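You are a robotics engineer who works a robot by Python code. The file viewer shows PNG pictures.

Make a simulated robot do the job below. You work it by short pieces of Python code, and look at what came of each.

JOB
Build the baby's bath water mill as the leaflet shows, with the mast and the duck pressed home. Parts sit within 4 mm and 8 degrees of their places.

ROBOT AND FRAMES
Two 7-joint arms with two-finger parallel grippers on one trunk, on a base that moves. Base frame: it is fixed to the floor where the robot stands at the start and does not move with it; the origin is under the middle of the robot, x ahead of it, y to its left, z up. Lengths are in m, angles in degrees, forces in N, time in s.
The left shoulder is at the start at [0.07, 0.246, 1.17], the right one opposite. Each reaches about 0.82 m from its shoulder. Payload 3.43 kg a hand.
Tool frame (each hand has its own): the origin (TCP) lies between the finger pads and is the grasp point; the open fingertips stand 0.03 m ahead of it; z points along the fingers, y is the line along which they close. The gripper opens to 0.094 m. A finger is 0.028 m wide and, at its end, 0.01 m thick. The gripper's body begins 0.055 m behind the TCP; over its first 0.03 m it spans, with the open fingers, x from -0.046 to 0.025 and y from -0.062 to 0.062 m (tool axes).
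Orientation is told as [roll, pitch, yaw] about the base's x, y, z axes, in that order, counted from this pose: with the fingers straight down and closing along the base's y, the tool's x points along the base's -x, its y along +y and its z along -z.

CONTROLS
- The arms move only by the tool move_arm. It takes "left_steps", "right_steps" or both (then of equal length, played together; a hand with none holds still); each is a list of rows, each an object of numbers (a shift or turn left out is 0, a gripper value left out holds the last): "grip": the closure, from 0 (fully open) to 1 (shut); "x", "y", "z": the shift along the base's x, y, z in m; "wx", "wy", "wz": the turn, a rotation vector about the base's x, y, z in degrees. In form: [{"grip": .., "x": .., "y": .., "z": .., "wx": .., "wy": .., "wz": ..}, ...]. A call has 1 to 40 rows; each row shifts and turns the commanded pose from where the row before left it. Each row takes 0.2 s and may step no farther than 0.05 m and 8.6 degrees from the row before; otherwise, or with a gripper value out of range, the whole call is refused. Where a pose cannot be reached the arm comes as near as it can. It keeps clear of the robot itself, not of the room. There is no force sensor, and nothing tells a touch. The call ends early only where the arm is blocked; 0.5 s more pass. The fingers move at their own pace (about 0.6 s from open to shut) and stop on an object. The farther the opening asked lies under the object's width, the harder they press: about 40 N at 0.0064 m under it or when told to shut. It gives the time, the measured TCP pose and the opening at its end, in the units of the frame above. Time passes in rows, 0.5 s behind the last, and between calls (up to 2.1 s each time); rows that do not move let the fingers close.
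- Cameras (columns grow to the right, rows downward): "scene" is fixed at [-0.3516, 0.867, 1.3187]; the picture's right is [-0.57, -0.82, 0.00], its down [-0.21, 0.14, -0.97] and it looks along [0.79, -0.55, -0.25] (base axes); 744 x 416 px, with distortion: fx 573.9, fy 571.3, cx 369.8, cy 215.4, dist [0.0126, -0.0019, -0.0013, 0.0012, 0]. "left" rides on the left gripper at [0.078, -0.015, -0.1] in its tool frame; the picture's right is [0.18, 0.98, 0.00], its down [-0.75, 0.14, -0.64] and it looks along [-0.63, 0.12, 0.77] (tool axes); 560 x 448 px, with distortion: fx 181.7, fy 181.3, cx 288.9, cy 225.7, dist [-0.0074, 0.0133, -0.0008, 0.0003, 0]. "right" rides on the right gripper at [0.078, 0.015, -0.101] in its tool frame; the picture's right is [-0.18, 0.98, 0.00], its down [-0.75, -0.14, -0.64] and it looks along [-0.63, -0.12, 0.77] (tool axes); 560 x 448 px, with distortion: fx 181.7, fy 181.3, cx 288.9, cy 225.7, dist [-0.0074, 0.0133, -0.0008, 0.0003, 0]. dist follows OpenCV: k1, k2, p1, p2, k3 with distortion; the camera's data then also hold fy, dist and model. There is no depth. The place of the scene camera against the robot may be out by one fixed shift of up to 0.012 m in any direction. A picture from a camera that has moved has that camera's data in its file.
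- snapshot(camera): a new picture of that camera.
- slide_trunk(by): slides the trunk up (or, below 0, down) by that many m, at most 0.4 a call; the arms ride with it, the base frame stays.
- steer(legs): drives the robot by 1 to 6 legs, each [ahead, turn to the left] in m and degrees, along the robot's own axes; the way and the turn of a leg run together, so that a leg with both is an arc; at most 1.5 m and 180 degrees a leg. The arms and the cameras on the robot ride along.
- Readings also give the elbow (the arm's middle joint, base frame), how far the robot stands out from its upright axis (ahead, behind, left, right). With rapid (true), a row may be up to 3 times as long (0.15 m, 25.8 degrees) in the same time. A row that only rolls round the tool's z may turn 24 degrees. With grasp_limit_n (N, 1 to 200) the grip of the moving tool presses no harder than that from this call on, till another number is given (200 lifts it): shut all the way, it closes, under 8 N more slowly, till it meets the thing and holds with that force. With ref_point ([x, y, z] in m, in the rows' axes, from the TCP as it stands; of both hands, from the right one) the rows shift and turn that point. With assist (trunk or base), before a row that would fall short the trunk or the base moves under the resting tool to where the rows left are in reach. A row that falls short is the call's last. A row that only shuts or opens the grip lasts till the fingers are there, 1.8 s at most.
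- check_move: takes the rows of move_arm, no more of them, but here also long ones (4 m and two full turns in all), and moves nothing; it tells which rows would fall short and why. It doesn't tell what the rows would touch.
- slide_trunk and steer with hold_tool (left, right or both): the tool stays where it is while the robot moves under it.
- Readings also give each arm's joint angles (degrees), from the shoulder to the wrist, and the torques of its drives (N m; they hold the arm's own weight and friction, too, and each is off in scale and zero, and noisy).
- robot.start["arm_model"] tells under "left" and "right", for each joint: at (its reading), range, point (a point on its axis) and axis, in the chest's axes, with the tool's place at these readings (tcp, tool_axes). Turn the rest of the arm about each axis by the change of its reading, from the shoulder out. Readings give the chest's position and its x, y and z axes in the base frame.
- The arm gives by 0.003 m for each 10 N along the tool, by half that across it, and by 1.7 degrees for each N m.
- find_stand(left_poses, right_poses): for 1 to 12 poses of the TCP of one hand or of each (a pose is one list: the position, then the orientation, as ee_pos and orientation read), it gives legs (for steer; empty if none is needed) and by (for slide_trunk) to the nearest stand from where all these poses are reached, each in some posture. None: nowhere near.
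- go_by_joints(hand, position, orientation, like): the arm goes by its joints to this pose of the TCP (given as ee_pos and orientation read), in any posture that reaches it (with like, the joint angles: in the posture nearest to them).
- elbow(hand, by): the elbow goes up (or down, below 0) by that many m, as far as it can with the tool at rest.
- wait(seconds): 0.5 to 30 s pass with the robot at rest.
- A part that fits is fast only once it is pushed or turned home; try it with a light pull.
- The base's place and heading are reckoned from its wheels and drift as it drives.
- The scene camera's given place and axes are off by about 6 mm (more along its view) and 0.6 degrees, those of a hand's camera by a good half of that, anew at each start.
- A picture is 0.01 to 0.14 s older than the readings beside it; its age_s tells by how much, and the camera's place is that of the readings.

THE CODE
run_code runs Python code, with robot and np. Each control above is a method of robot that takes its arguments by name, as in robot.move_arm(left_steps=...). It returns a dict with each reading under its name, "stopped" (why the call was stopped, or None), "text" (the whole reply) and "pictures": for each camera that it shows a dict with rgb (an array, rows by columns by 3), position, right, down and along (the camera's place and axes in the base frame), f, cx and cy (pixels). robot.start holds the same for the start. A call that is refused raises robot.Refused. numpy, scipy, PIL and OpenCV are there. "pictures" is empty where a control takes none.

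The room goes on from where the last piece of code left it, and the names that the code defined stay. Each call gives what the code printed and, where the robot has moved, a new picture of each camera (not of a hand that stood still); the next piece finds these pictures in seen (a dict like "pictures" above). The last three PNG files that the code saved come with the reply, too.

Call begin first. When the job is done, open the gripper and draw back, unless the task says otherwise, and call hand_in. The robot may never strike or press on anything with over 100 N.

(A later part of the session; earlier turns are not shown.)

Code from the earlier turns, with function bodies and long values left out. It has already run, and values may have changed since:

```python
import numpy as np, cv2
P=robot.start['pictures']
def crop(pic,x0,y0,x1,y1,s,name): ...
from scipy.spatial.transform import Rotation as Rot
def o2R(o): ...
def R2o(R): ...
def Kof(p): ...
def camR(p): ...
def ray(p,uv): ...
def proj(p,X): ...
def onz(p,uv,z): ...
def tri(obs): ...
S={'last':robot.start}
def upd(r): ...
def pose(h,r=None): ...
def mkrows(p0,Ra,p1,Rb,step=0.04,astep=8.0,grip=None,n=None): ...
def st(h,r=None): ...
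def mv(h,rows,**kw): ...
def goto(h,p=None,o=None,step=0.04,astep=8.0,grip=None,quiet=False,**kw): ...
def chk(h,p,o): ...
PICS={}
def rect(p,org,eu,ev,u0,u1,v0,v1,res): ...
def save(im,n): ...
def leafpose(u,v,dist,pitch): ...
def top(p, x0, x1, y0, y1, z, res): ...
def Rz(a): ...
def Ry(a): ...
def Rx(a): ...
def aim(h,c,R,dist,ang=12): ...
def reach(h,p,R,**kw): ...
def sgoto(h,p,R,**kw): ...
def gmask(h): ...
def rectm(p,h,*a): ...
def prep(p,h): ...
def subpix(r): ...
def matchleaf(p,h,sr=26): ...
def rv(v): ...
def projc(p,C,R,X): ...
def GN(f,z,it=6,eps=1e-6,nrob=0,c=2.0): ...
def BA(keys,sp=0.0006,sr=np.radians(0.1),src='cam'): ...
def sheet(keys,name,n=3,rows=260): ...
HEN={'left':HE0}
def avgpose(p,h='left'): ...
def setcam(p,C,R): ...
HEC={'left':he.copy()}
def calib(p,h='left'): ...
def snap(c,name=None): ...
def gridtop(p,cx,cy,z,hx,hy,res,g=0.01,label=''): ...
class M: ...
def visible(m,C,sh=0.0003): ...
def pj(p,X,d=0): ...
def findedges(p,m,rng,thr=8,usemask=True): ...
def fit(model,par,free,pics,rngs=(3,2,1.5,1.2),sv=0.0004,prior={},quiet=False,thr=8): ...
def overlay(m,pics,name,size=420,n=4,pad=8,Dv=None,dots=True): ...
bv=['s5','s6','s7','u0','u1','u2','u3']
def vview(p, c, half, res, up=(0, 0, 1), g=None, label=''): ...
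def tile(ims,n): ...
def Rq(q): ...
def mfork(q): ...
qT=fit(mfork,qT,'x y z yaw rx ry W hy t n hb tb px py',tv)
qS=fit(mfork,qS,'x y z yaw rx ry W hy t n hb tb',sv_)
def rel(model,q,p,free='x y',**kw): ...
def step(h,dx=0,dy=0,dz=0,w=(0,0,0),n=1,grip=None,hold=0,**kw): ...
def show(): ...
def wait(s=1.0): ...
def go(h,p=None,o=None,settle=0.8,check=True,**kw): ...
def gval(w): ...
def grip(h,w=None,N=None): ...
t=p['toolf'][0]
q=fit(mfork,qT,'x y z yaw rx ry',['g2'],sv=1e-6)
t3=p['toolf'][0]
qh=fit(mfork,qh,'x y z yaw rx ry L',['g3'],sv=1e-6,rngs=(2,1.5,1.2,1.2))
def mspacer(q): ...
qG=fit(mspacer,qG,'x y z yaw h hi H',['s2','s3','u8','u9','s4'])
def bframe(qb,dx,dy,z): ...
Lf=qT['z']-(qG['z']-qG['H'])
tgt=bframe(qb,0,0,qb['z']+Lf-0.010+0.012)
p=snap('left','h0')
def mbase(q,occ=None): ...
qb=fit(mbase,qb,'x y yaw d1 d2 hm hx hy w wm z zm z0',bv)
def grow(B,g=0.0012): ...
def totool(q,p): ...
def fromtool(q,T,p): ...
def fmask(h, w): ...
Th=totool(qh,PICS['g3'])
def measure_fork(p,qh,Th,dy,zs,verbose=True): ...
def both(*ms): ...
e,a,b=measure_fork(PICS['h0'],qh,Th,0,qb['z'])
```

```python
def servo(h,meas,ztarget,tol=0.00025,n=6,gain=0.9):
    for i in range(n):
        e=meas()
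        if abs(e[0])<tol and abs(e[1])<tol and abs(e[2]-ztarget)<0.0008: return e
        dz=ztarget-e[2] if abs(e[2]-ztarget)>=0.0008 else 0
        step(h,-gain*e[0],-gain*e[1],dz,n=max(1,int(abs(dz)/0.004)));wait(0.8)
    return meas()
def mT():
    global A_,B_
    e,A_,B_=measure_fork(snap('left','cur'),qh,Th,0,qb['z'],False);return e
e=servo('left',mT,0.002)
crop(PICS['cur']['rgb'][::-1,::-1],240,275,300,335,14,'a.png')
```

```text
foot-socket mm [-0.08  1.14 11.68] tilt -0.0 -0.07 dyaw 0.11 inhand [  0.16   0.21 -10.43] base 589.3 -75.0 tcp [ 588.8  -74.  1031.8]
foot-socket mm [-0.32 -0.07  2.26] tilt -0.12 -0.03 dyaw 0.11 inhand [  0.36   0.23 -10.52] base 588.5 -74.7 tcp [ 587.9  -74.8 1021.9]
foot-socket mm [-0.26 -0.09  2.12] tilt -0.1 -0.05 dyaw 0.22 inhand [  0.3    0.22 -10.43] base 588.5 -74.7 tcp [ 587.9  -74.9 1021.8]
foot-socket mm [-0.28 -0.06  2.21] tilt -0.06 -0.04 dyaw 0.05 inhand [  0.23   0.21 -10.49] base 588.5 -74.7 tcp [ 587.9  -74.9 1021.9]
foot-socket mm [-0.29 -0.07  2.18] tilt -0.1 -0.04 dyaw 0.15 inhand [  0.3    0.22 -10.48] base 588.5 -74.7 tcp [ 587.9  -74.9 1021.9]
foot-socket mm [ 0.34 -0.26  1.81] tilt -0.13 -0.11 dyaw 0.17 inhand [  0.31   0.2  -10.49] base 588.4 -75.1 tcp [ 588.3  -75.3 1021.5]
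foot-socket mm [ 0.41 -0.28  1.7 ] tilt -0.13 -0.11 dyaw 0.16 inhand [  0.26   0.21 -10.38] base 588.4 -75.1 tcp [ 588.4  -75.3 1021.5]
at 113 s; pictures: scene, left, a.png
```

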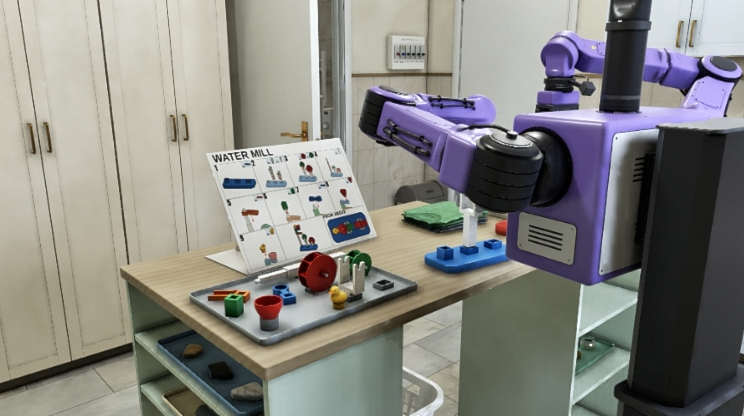

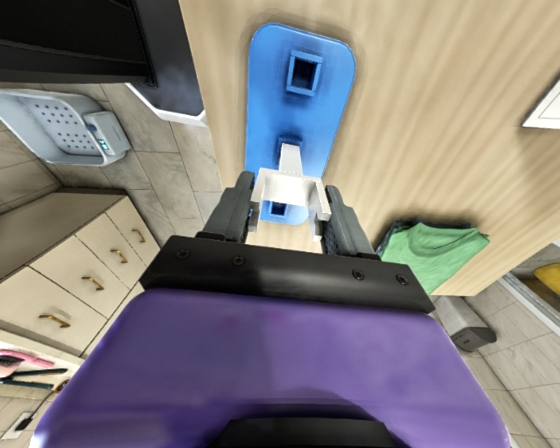

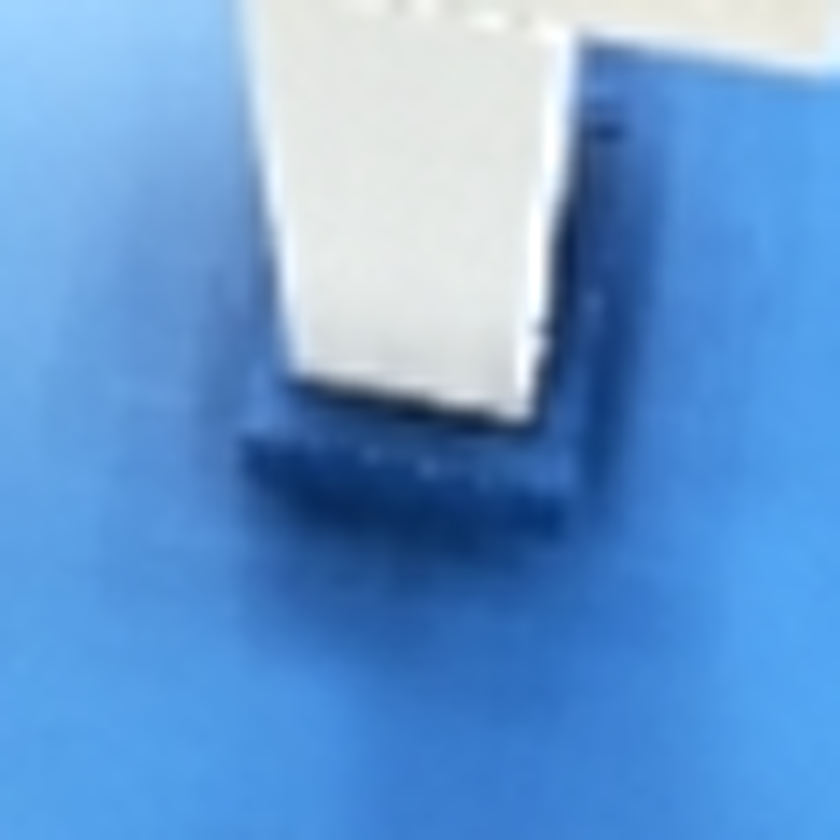

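```python
def servo(h,meas,ztarget,tol=0.00022,n=6,gain=0.8,up=0.004,first=None):
    e=meas() if first is None else first
    for i in range(n):
        if i>0 and abs(e[0])<tol and abs(e[1])<tol and abs(e[2]-ztarget)<0.0008: return e
        dz=ztarget-e[2];u=up if dz>-up else 0
        rows=[dict(x=float(-gain*e[0]),y=float(-gain*e[1]),z=float(u))]+[dict(z=0.)]
        k=max(3,int(abs(dz-u)/0.003));rows+=[dict(z=float((dz-u)/k))]*k
        mv(h,rows);wait(0.8);e=meas()
    return e
e=servo('left',mT,0.002)
```

```text
foot-socket mm [ 0.41 -0.27  1.71] tilt -0.13 -0.12 dyaw 0.23 inhand [  0.26   0.21 -10.39] base 588.5 -75.1 tcp [ 588.4  -75.3 1021.5]
foot-socket mm [0.51 0.35 3.17] tilt -0.07 -0.13 dyaw 0.1 inhand [  0.26   0.21 -10.42] base 589.5 -74.1 tcp [ 589.5  -73.8 1023.1]
foot-socket mm [-1.08  0.38  1.4 ] tilt -0.16 0.01 dyaw 0.05 inhand [  0.25   0.23 -10.42] base 589.6 -74.9 tcp [ 588.3  -74.4 1021.2]
foot-socket mm [ 0.1  -0.36  1.96] tilt -0.13 -0.04 dyaw 0.12 inhand [  0.29   0.22 -10.44] base 588.4 -74.3 tcp [ 588.2  -74.7 1021.8]
foot-socket mm [0.38 0.27 2.23] tilt -0.16 -0.03 dyaw 0.18 inhand [  0.29   0.21 -10.43] base 588.9 -75.5 tcp [ 588.9  -75.1 1022.2]
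foot-socket mm [ 0.05 -0.1   1.78] tilt -0.16 -0.01 dyaw 0.1 inhand [  0.28   0.21 -10.4 ] base 588.9 -75.5 tcp [ 588.7  -75.5 1021.8]
at 124 s; pictures: scene
```

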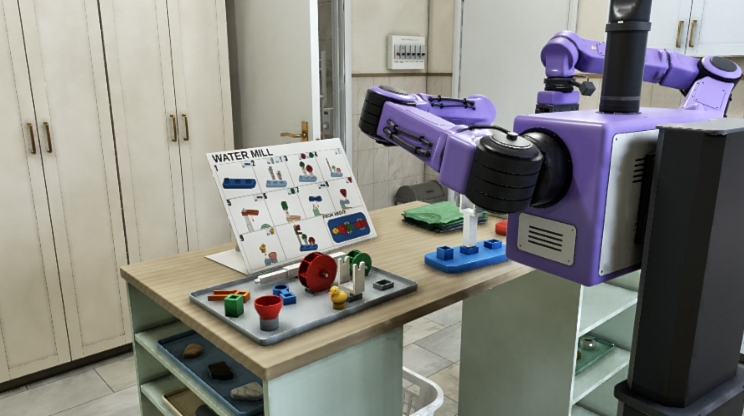

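```python
print(S['last']['left_joint torques'])
step('left',dz=-0.005,n=5);wait(0.8);e=mT();print(S['last']['left_joint torques'])
crop(PICS['cur']['rgb'][::-1,::-1],240,275,300,335,14,'a.png')
```

```text
[13.85, 1.76, 9.55, -1.31, -0.01, 0.04, 0.05]
foot-socket mm [-0.21 -0.46 -2.93] tilt -0.31 -0.04 dyaw 0.16 inhand [  0.36   0.21 -10.39] base 588.5 -74.6 tcp [ 587.9  -74.7 1017.2]
[13.41, 1.73, 9.51, -0.9, -0.02, 0.12, 0.05]
at 126 s; pictures: scene, left, a.png
```

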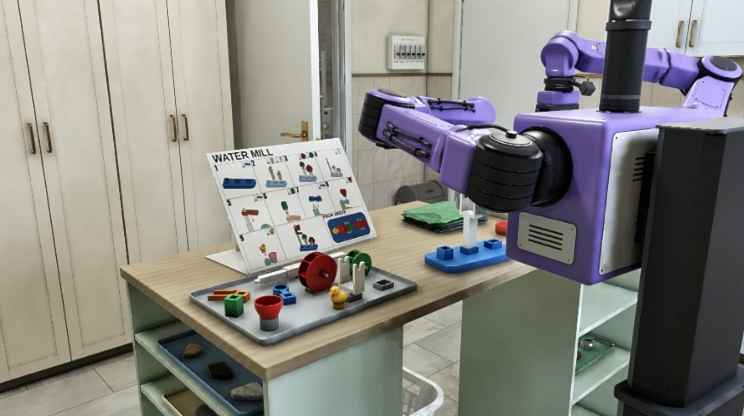

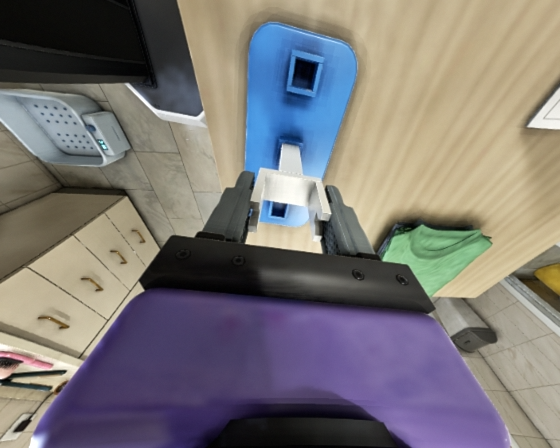

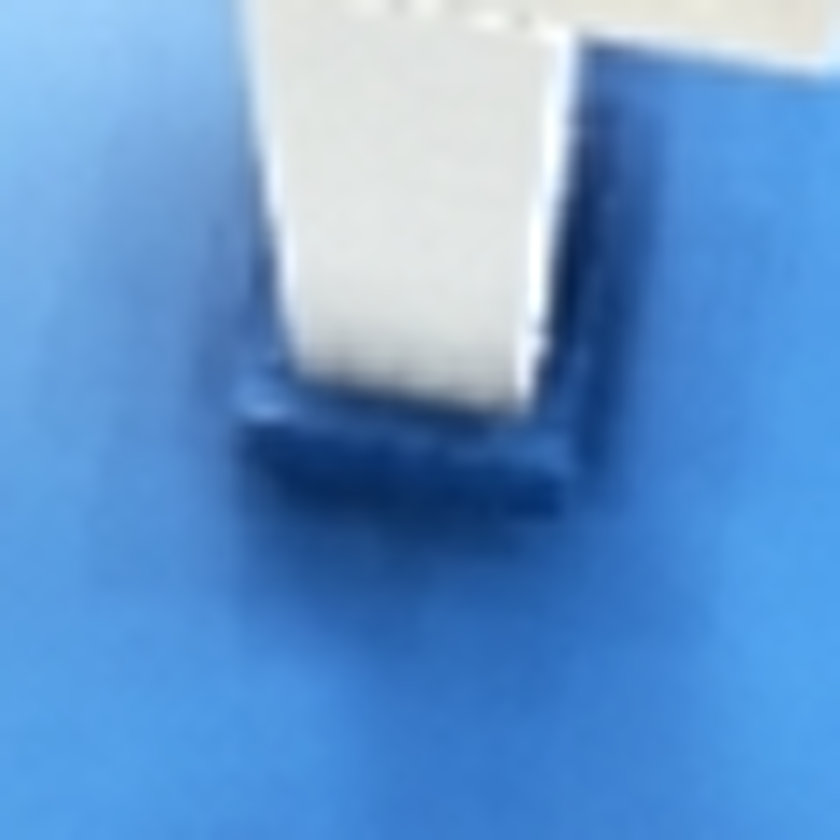

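```python
Th=totool(A_,PICS['cur']);qh['foot']=0
for dz in(-0.005,-0.005,-0.003,-0.002):
    step('left',dz=dz,n=3);wait(0.8);e=mT();print(S['last']['left_joint torques'])
crop(PICS['cur']['rgb'][::-1,::-1],210,220,340,360,7,'a.png')
```

```text
foot-socket mm [ 0.13 -0.07 -8.34] tilt 0.13 -0.03 dyaw 0.21 inhand [  0.15   0.22 -10.36] base 588.7 -74.0 tcp [ 588.5  -74.6 1011.4]
[13.72, 1.73, 9.81, -1.13, -0.07, 0.06, 0.07]
foot-socket mm [  0.09   0.71 -13.55] tilt 0.3 -0.13 dyaw 0.28 inhand [ -0.03   0.2  -10.22] base 588.0 -74.4 tcp [ 587.5  -74.4 1006.7]
[13.05, 1.22, 9.73, -1.19, -0.06, 0.12, 0.01]
foot-socket mm [ -0.     0.23 -15.43] tilt 0.08 0.07 dyaw 0.48 inhand [ 0.3   0.24 -9.92] base 589.0 -74.2 tcp [ 588.9  -74.5 1005.4]
[12.63, 1.37, 8.43, -0.67, 0.05, 0.03, 0.06]
foot-socket mm [ -0.08   0.05 -15.65] tilt -0.1 -0.1 dyaw 0.54 inhand [ 0.39  0.24 -9.91] base 589.1 -75.3 tcp [ 588.6  -75.5 1005.1]
[10.77, 1.08, 6.62, -0.8, 0.17, 0.16, 0.06]
at 132 s; pictures: scene, left, a.png
```

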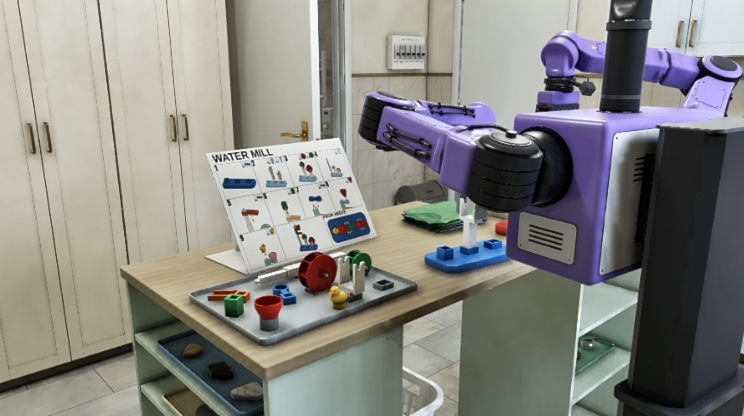

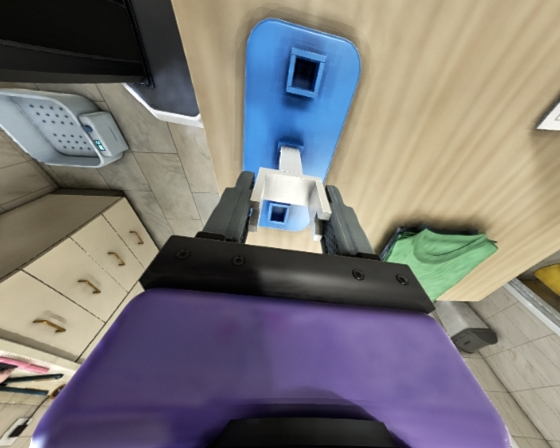

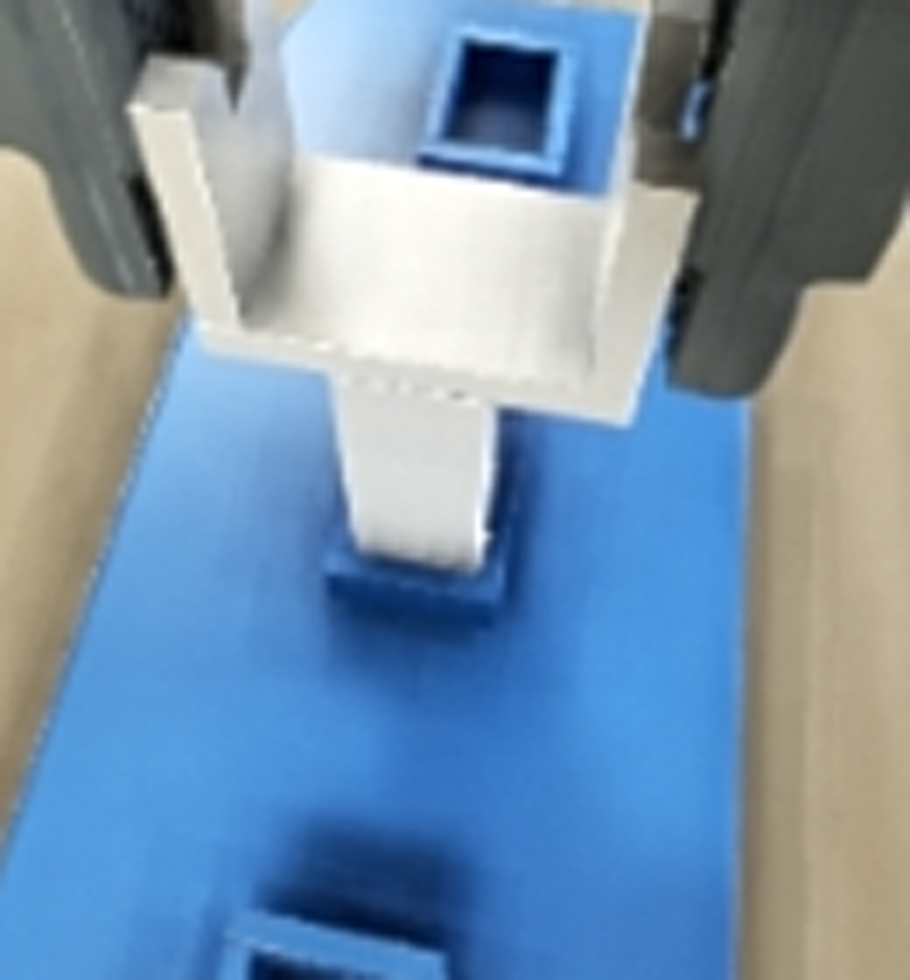

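```python
step('left',dz=0.0022,n=2);wait(0.5)
grip('left',0.072)
step('left',dz=0.075,n=6);wait(0.5);st('left')
p=snap('left','h1');p['mask']=fmask('left',0.072)
qT1=fit(mfork,dict(qT,x=qb['x'],y=qb['y'],z=1.0147,yaw=qb['yaw'],rx=0,ry=0,L=0.117),'x y z yaw rx ry',['h1'],sv=1e-6)
save(tile([gridtop(PICS[k],0.637,0.305,0.912,0.05,0.05,0.00023,label=k) for k in['s2','s3','s4','u7']]+[gridtop(PICS[k],0.65,0.19,0.90,0.05,0.05,0.00023,label=k) for k in['s1','s5','u4','u6']],4),'a.png')
```

```text
left width 0.0715
left t 136.9 pos [0.5879, -0.0753, 1.0787] ori [0.0, -0.1, -91.1] w 0.0715 q [109.5, 5.6, 85.0, 83.7, -35.7, -108.2, 20.4] chest [0.14, 0.0002, 1.1682]
n [87] med px 0.20 view shift max 0.00
  x 588.64±0.08, y -75.86±0.21, z 1015.39±0.43, yaw -0.70±0.25, rx 0.41±0.23, ry 0.06±0.12
at 137 s; pictures: scene, left, a.png
```

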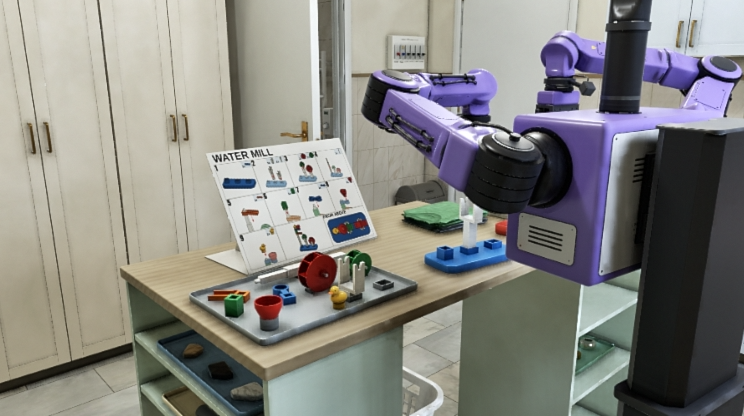

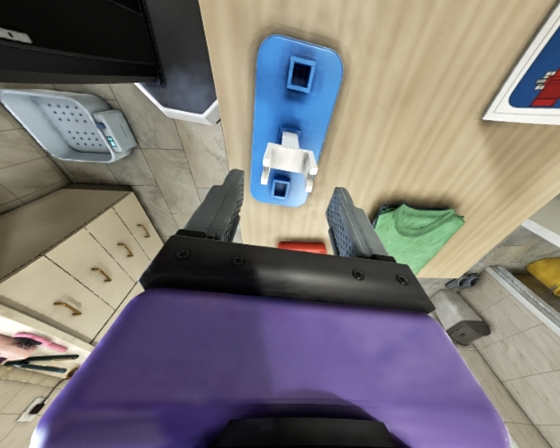

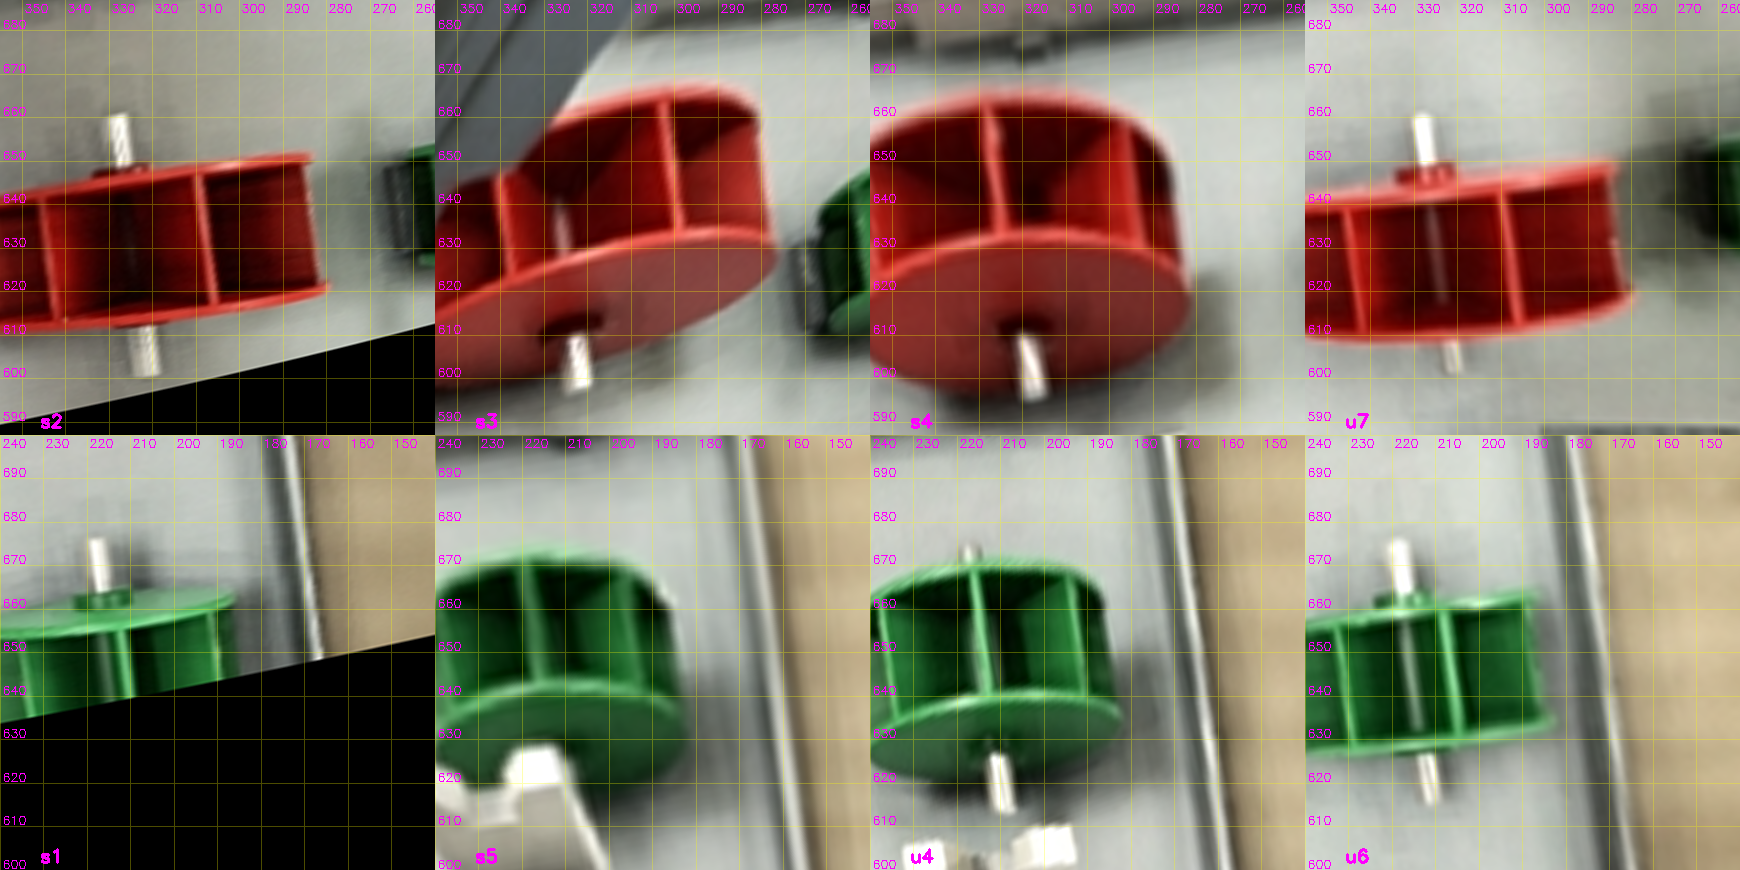

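```python
qS.update(L=0.0823,px=0.01,py=0.013,tb=0.008,hb=0.054,W=0.026,t=0.006,hy=0.013,rx=0,ry=0,foot=0)
go('left',[0.549,0.2923,1.075],[0,0,-82.4],grip=gval(0.068),settle=0.5)
go('left',[0.549,0.2923,0.99],[0,0,-82.4],step=0.025)
def center(h,model,q,w,free='x y',prior={},name='cur'):
    p=snap(h,name);p['mask']=fmask(h,w);t=p['toolf'][0]
    a=fit(model,q,free,[p],sv=1e-6,prior=prior,quiet=True);d=np.array([a['x'],a['y'],a['z']])-t
    print('part-tcp mm',np.round(d*1000,2),'tcp',np.round(t*1000,1),'ori',R2o(p['toolf'][1]).round(2),'yaw',round(a.get('yaw',0),2));return d,a
d,a=center('left',mfork,qS,0.068)
step('left',d[0],d[1],d[2]-0.012,n=6);wait(0.8)
d,a=center('left',mfork,qS,0.068,'x y z yaw',prior=dict(z=0.0005))
overlay(mfork(a),['cur'],'a.png',size=700,pad=30)
```

```text
left t 140.0 pos [0.5485, 0.2933, 1.0737] ori [-0.4, 0.1, -82.7] w 0.0678 q [115.3, 74.6, 79.2, 122.2, -34.9, -121.7, 7.0] chest [0.1393, -0.0004, 1.1718]
left t 142.0 pos [0.5487, 0.2934, 0.9904] ori [0.1, -0.2, -82.2] w 0.0678 q [105.9, 76.6, 75.4, 125.1, -52.2, -107.3, 0.0] chest [0.1404, -0.0001, 1.167]
part-tcp mm [ -0.44  -0.28 -43.69] tcp [548.9 292.8 989.7] ori [  0.05  -0.18 -82.18] yaw 7.62
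part-tcp mm [ 0.07 -0.69 11.01] tcp [549.3 292.9 935.5] ori [  0.03  -0.15 -82.17] yaw 7.96
at 144 s; pictures: scene, left, a.png
```

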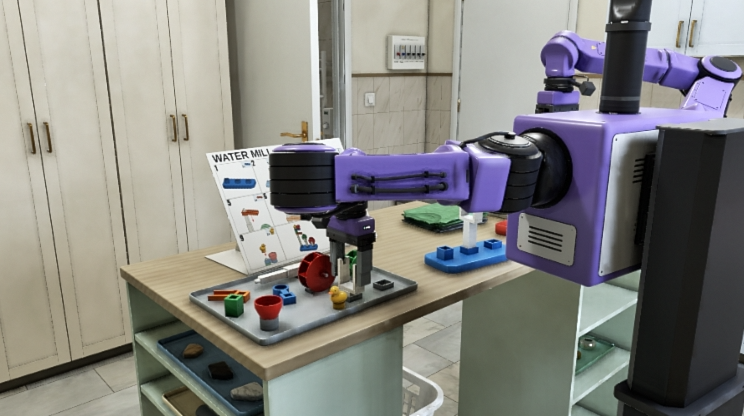

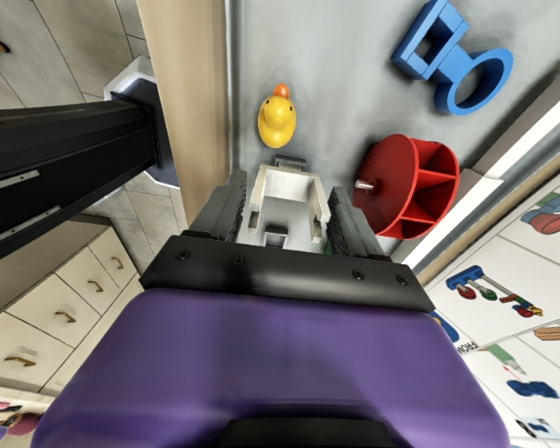

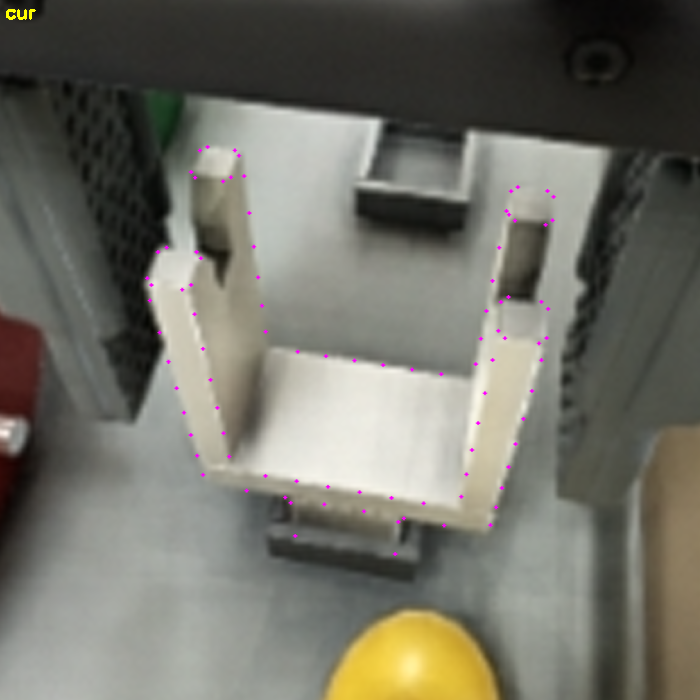

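```python
step('left',0,-0.0007);wait(0.5)
grip('left',None,20)
d,a=center('left',mfork,qS,0.060,'x y z yaw rx ry',prior=dict(z=0.0005))
Ts=totool(a,PICS['cur'])
step('left',dz=0.02,n=5);wait(0.3)
step('left',dz=0.16,n=5);wait(0.6)
p=snap('left','k0');p['mask']=fmask('left',0.06)
qs=dict(fromtool(qS,Ts,p),foot=1,np=4)
qs=fit(mfork,qs,'x y z yaw rx ry L',['k0'],sv=1e-6,rngs=(2,1.5,1.2));print(totool(qs,p)[0],Ts[0])
overlay(mfork(qs),['k0'],'a.png',size=700,pad=10)
ts=bframe(qb,0,-qb['d2'],0)
go('left',[ts[0],ts[1],1.115],[0,0,-90+qb['yaw']],settle=0.4)
go('left',[ts[0],ts[1],1.0],[0,0,-90+qb['yaw']],step=0.02)
p=snap('left','k1')
```

```text
left width 0.0559
part-tcp mm [ 0.33  0.13 10.99] tcp [549.5 292.  935.8] ori [  0.07  -0.14 -82.18] yaw 8.03
Traceback (most recent call last):
  File "code38", line 6, in <module>
    step('left',dz=0.02,n=5);wait(0.3)
                             ~~~~^^^^^
  File "code26", line 2, in wait
    def wait(s=1.0): return upd(robot.wait(seconds=s))
                                ~~~~~~~~~~^^^^^^^^^^^
Refused: 0.3 is not a number from 0.5 to 30
at 149 s; pictures: scene, left
```

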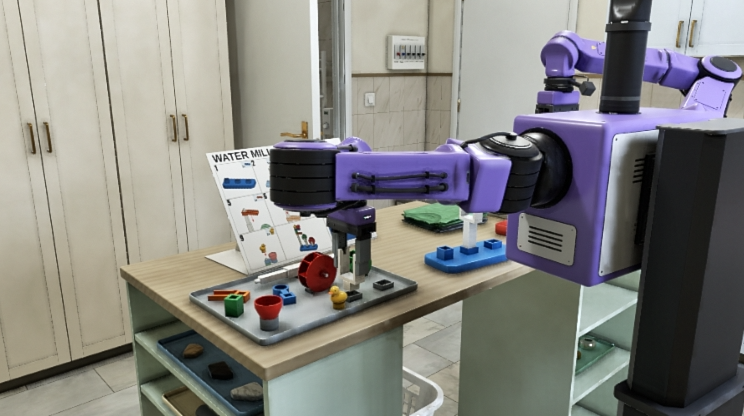

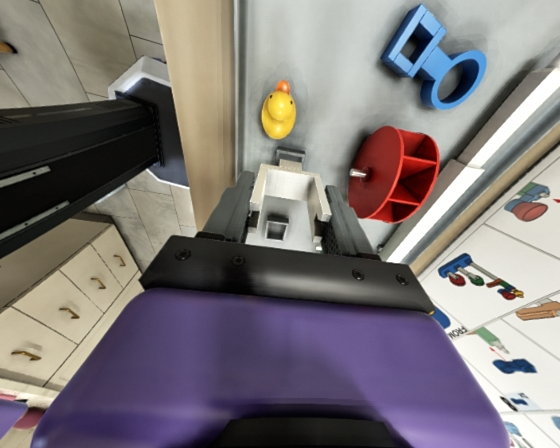

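```python
def wait(s=1.0): return upd(robot.wait(seconds=max(0.5,s)))
step('left',dz=0.16,n=5);wait(0.6)
p=snap('left','k0');p['mask']=fmask('left',0.06)
qs=dict(fromtool(qS,Ts,p),foot=1,np=4)
qs=fit(mfork,qs,'x y z yaw rx ry L',['k0'],sv=1e-6,rngs=(2,1.5,1.2));print(totool(qs,p)[0],Ts[0])
overlay(mfork(qs),['k0'],'a.png',size=700,pad=10)
ts=bframe(qb,0,-qb['d2'],0)
go('left',[ts[0],ts[1],1.115],[0,0,-90+qb['yaw']],settle=0.5)
go('left',[ts[0],ts[1],1.0],[0,0,-90+qb['yaw']],step=0.02)
p=snap('left','k1')
crop(snap('scene'),400,170,520,290,7,'b.png')
```

```text
n [73] med px 0.22 view shift max 0.00
  x 549.15±0.09, y 291.66±0.22, z 1127.03±0.26, yaw 7.93±0.22, rx -0.42±0.18, ry -0.18±0.13, L 80.72±1.03
[ 0.0003  0.0001 -0.0115] [ 0.0001  0.0004 -0.011 ]
left t 154.2 pos [0.5871, -0.1524, 1.1143] ori [0.1, 0.0, -91.2] w 0.0559 q [112.7, -11.4, 86.0, 62.8, -29.1, -113.4, 19.9] chest [0.1403, -0.0003, 1.1712]
left t 156.6 pos [0.5857, -0.1573, 0.9999] ori [0.1, 0.0, -91.2] w 0.0559 q [101.4, -10.9, 80.8, 68.2, -44.2, -100.9, 17.2] chest [0.1396, -0.0005, 1.168]
at 157 s; pictures: scene, left, a.png, b.png
```

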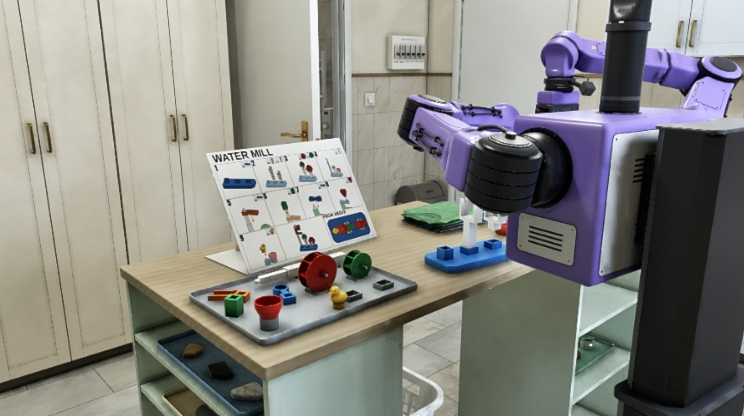

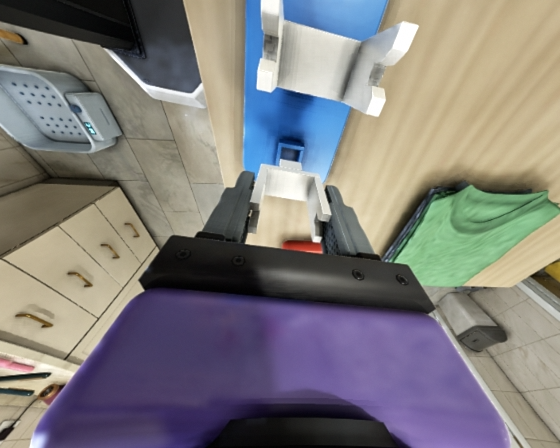

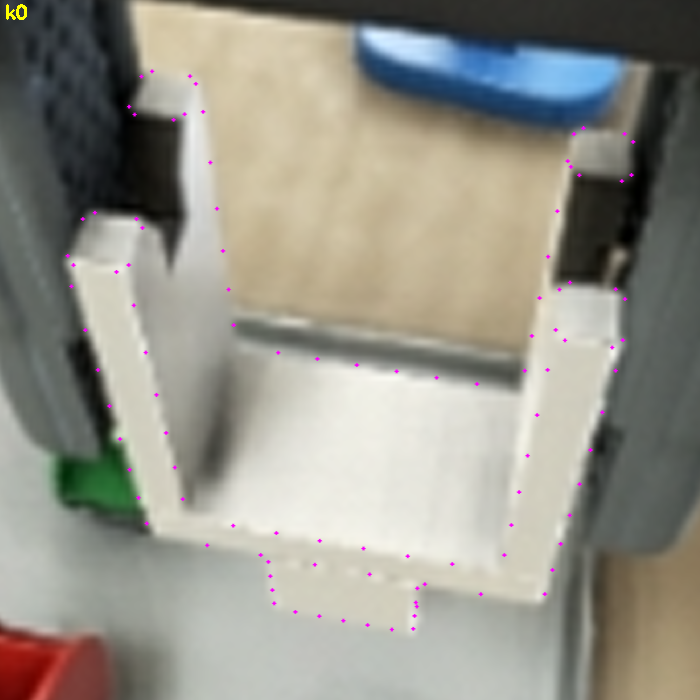

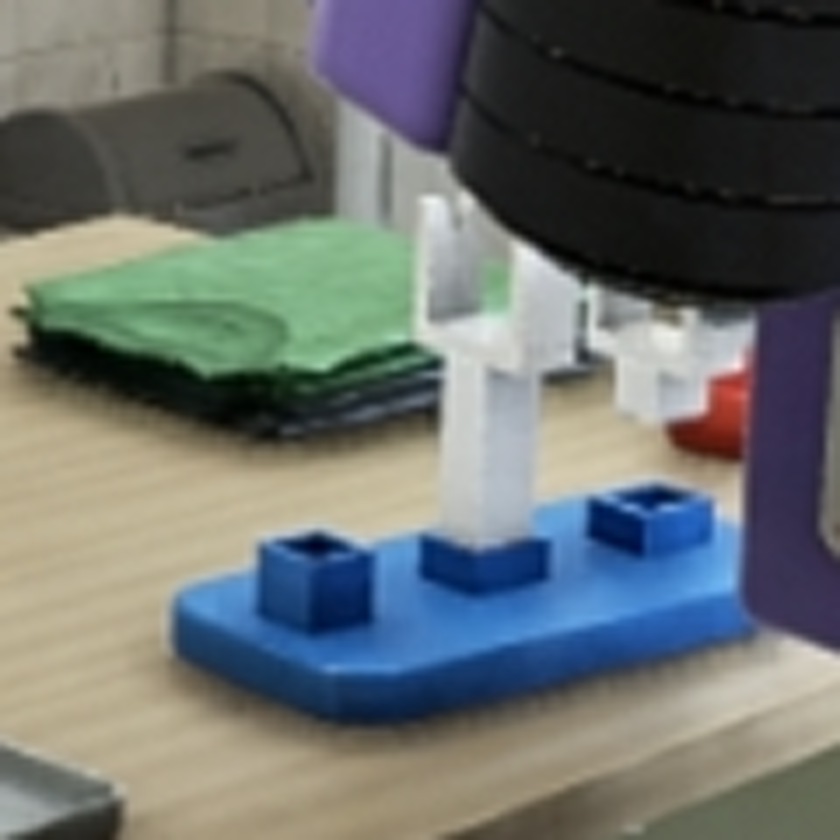

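```python
def msock(q):
    m=M((q['x'],q['y'],q['z']),Rq(q));hx,hy,w=q['hx'],q['hy'],q['w']
    m.rect(0,0,0,hx,hy,10);m.box((-hx-w,-hy-w,-q['H']),(hx+w,hy+w,0),n=10,nv=5);m.B+=q.get('occ',[]);return m.done()
qsk=dict(x=ts[0],y=ts[1],z=qb['z'],yaw=qb['yaw'],hx=qb['hx'],hy=qb['hy'],w=qb['w'],H=0.016)
qs['L']=0.0823;Ts=totool(qs,PICS['k0'])
def mS(p=None):
    global A_,B_
    p=p or snap('left','cur');p['mask']=fmask('left',0.060)
    a=fit(mfork,fromtool(qs,Ts,p),'x y z yaw rx ry',[p],sv=1e-6,rngs=(2,1.5,1.2),quiet=True,prior=dict(z=0.0004,rx=0.2,ry=0.2))
    b=fit(msock,dict(qsk,occ=grow(mfork(a).B,0.001)),'x y',[p],sv=1e-6,rngs=(2.5,1.5,1.2),quiet=True,thr=5)
    foot=np.array([a['x'],a['y'],a['z']])+Rq(a)@[0,0,-a['L']];e=foot-[b['x'],b['y'],b['z']];A_,B_=a,b
    print('foot-socket mm',np.round(e*1000,2),'tilt',round(a['rx'],2),round(a['ry'],2),'dyaw',round(a['yaw']-b['yaw'],2),'inhand',np.round(totool(a,p)[0]*1000,2),'sock',round(b['x']*1000,1),round(b['y']*1000,1),'tcp',np.round(p['toolf'][0]*1000,1),S['last']['left_joint torques'][:4])
    return e
e=mS();step('left',-e[0],-e[1],0.008-e[2],n=6);wait(0.8);e=mS()
e=servo('left',mS,0.002,first=e)
overlay(both(mfork(A_),msock(dict(B_,occ=[]))),['cur'],'a.png',size=900,pad=8)
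```

```text
foot-socket mm [-0.65 -1.24 31.65] tilt -0.24 -0.1 dyaw -0.54 inhand [  0.3    0.14 -11.34] sock 587.3 -155.8 tcp [ 586.3 -156.9  999.9] [13.51, 2.5, 8.32, -1.38]
foot-socket mm [0.49 0.63 8.25] tilt -0.25 -0.13 dyaw -0.36 inhand [  0.35   0.15 -11.37] sock 587.2 -155.5 tcp [ 587.4 -154.8  976.4] [13.14, 1.82, 8.74, -1.24]
foot-socket mm [-0.1  -1.19  1.72] tilt -0.3 -0.1 dyaw -0.49 inhand [  0.4    0.16 -11.44] sock 587.3 -154.9 tcp [ 586.9 -156.1  969.8] [13.28, 2.09, 8.57, -1.12]
foot-socket mm [-0.36  0.44  1.96] tilt -0.34 -0.05 dyaw -0.39 inhand [  0.42   0.15 -11.46] sock 587.3 -155.3 tcp [ 586.7 -154.8  970.1] [13.32, 1.93, 8.34, -1.19]
foot-socket mm [ 0.18 -0.39  1.83] tilt -0.32 -0.06 dyaw -0.43 inhand [  0.37   0.17 -11.43] sock 587.1 -154.9 tcp [ 587.  -155.3  970. ] [13.2, 1.44, 8.65, -0.92]
foot-socket mm [0.11 0.7  1.85] tilt -0.34 -0.08 dyaw -0.36 inhand [  0.46   0.15 -11.55] sock 587.3 -155.2 tcp [ 587.1 -154.5  969.9] [13.51, 1.89, 8.72, -1.15]
foot-socket mm [-0.01 -0.38  3.24] tilt -0.27 -0.13 dyaw -0.39 inhand [  0.38   0.16 -11.42] sock 587.5 -154.6 tcp [ 587.2 -155.   971.4] [13.65, 1.72, 8.72, -1.01]
foot-socket mm [0.07 0.71 1.09] tilt -0.36 -0.1 dyaw -0.4 inhand [  0.39   0.17 -11.44] sock 588.0 -155.8 tcp [ 587.8 -155.   969.2] [13.29, 1.85, 9.06, -1.04]
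at 171 s; pictures: scene, left, a.png
```

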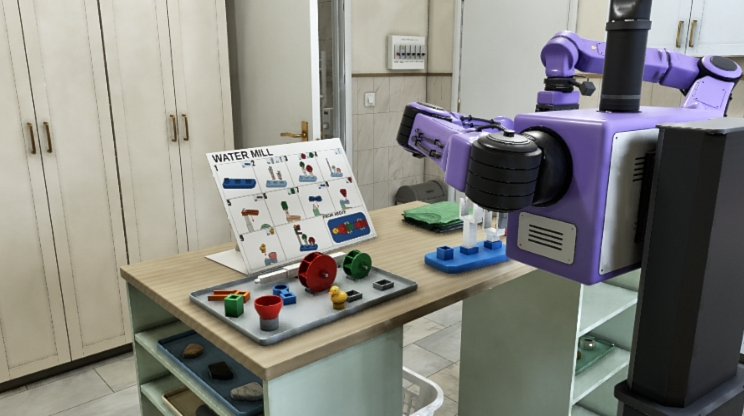

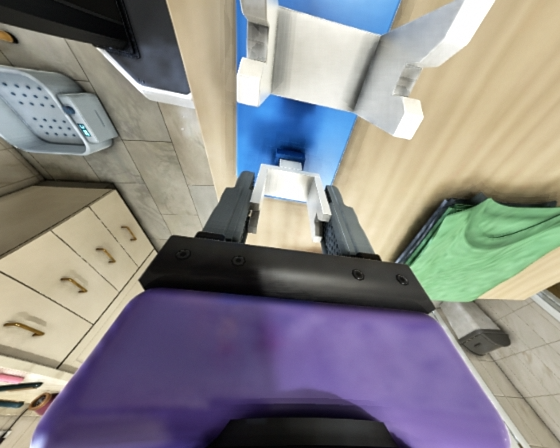

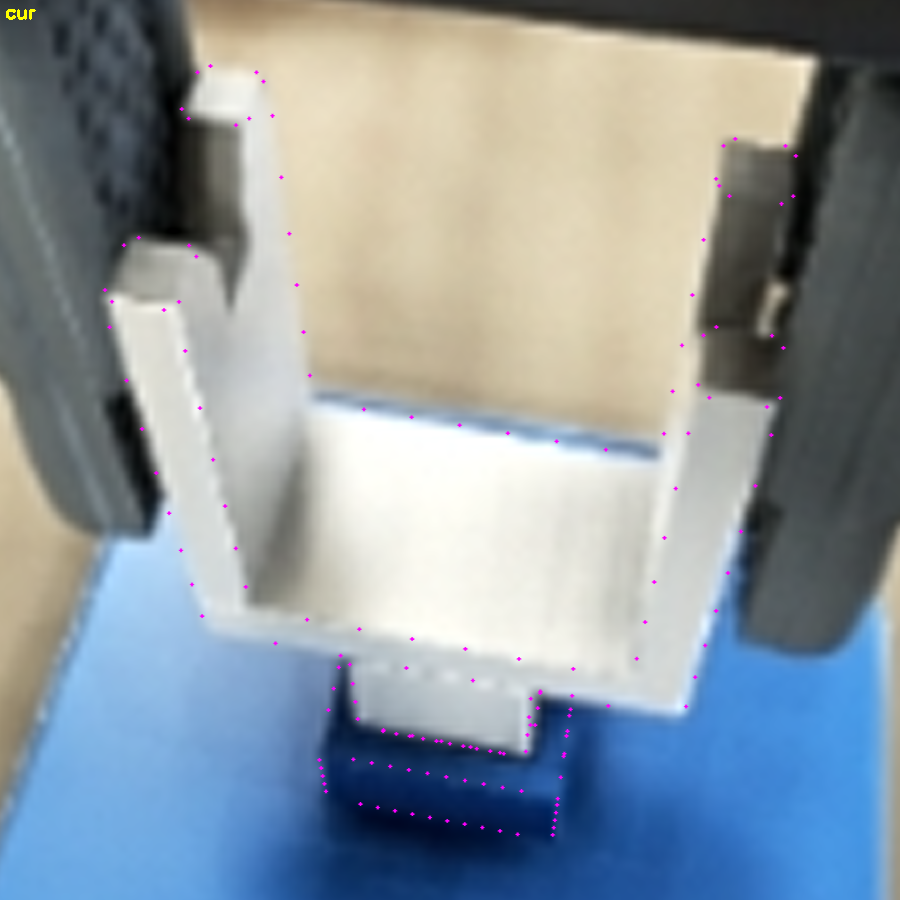

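```python
e=servo('left',mS,0.0015,first=e,gain=0.5,tol=0.0003,n=3)
step('left',dz=-0.0045,n=5);wait(0.8);e=mS()
crop(PICS['cur']['rgb'][::-1,::-1],240,255,300,315,14,'a.png')
```

```text
foot-socket mm [ 0.31 -0.56  1.98] tilt -0.31 -0.14 dyaw -0.32 inhand [  0.42   0.17 -11.44] sock 587.4 -155.4 tcp [ 587.3 -155.9  970.1] [13.44, 1.51, 8.9, -1.13]
foot-socket mm [ 0.15 -0.54  1.57] tilt -0.32 -0.15 dyaw -0.35 inhand [  0.41   0.17 -11.44] sock 587.9 -155.1 tcp [ 587.6 -155.6  969.7] [13.37, 2.16, 8.88, -1.17]
foot-socket mm [-1.06  0.48  1.69] tilt -0.33 -0.09 dyaw -0.29 inhand [  0.4    0.16 -11.47] sock 586.6 -155.3 tcp [ 585.3 -154.7  969.8] [13.58, 1.58, 8.61, -1.11]
foot-socket mm [-0.46  0.86 -2.64] tilt -0.11 0.12 dyaw -0.76 inhand [  0.56   0.17 -11.51] sock 587.9 -155.5 tcp [ 587.4 -155.   965.4] [13.33, 0.57, 9.09, -0.99]
at 180 s; pictures: scene, left, a.png
```

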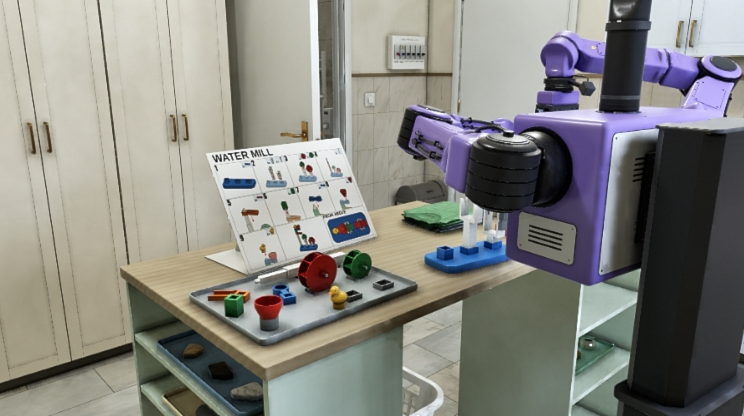

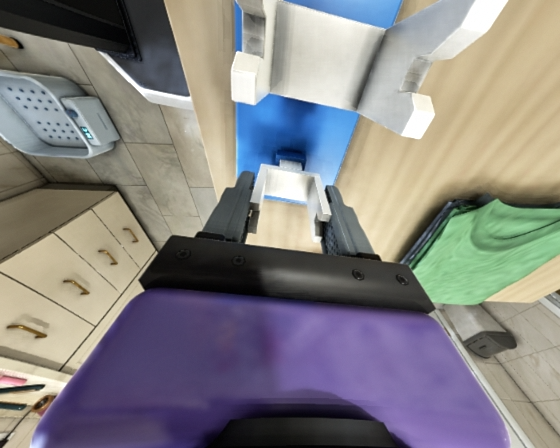

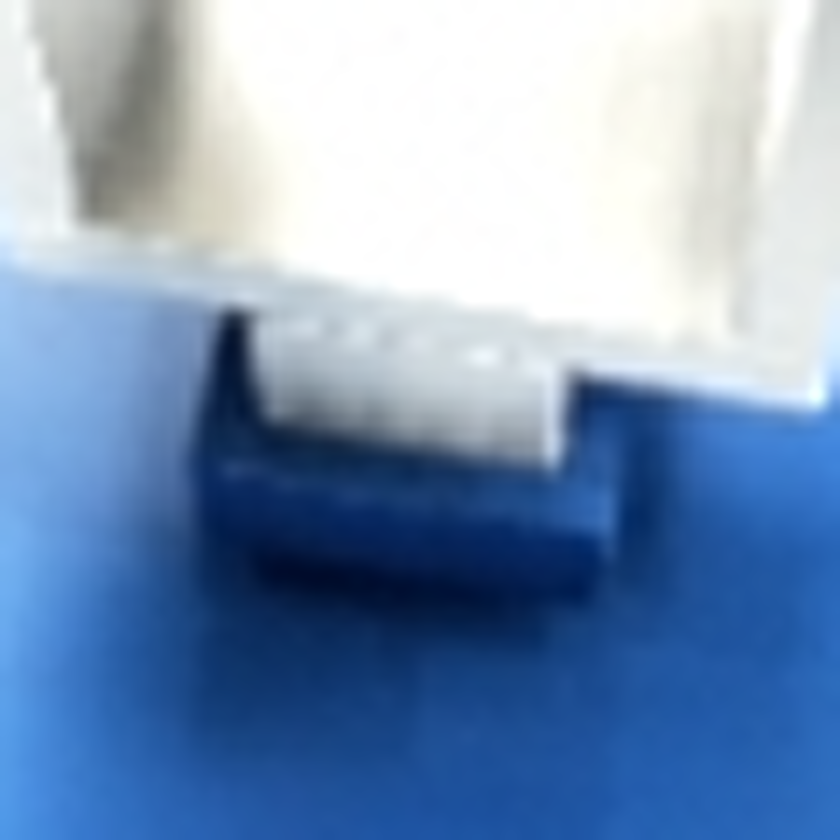

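```python
qs['foot']=0
step('left',0.0003,-0.0004,-0.004,n=3);wait(0.7);e=mS()
if e[2]<-0.0055:
    for dz in(-0.005,-0.004,-0.002):
        step('left',dz=dz,n=3);wait(0.7);e=mS()
crop(snap('scene'),400,170,520,290,7,'b.png')
```

```text
foot-socket mm [-0.33 -0.04 -7.35] tilt 0.04 0.21 dyaw -0.72 inhand [  0.47   0.17 -11.45] sock 587.4 -154.4 tcp [ 587.1 -154.9  960.8] [13.25, 1.42, 8.63, -0.58]
foot-socket mm [  0.55   0.72 -12.8 ] tilt 0.07 0.17 dyaw -0.72 inhand [  0.53   0.19 -11.57] sock 587.8 -154.8 tcp [ 588.3 -154.6  955.2] [13.44, 1.2, 8.57, -0.73]
foot-socket mm [ -0.55   0.27 -14.12] tilt -0.03 0.13 dyaw -0.66 inhand [  0.5    0.19 -11.52] sock 588.1 -155.2 tcp [ 587.5 -155.3  953.9] [12.45, 1.41, 7.55, -0.64]
foot-socket mm [ -0.65   0.34 -14.22] tilt -0.16 0.04 dyaw -0.61 inhand [  0.54   0.18 -11.51] sock 588.2 -155.3 tcp [ 587.4 -155.3  953.8] [10.93, 1.07, 5.9, -0.26]
at 186 s; pictures: scene, left, b.png
```

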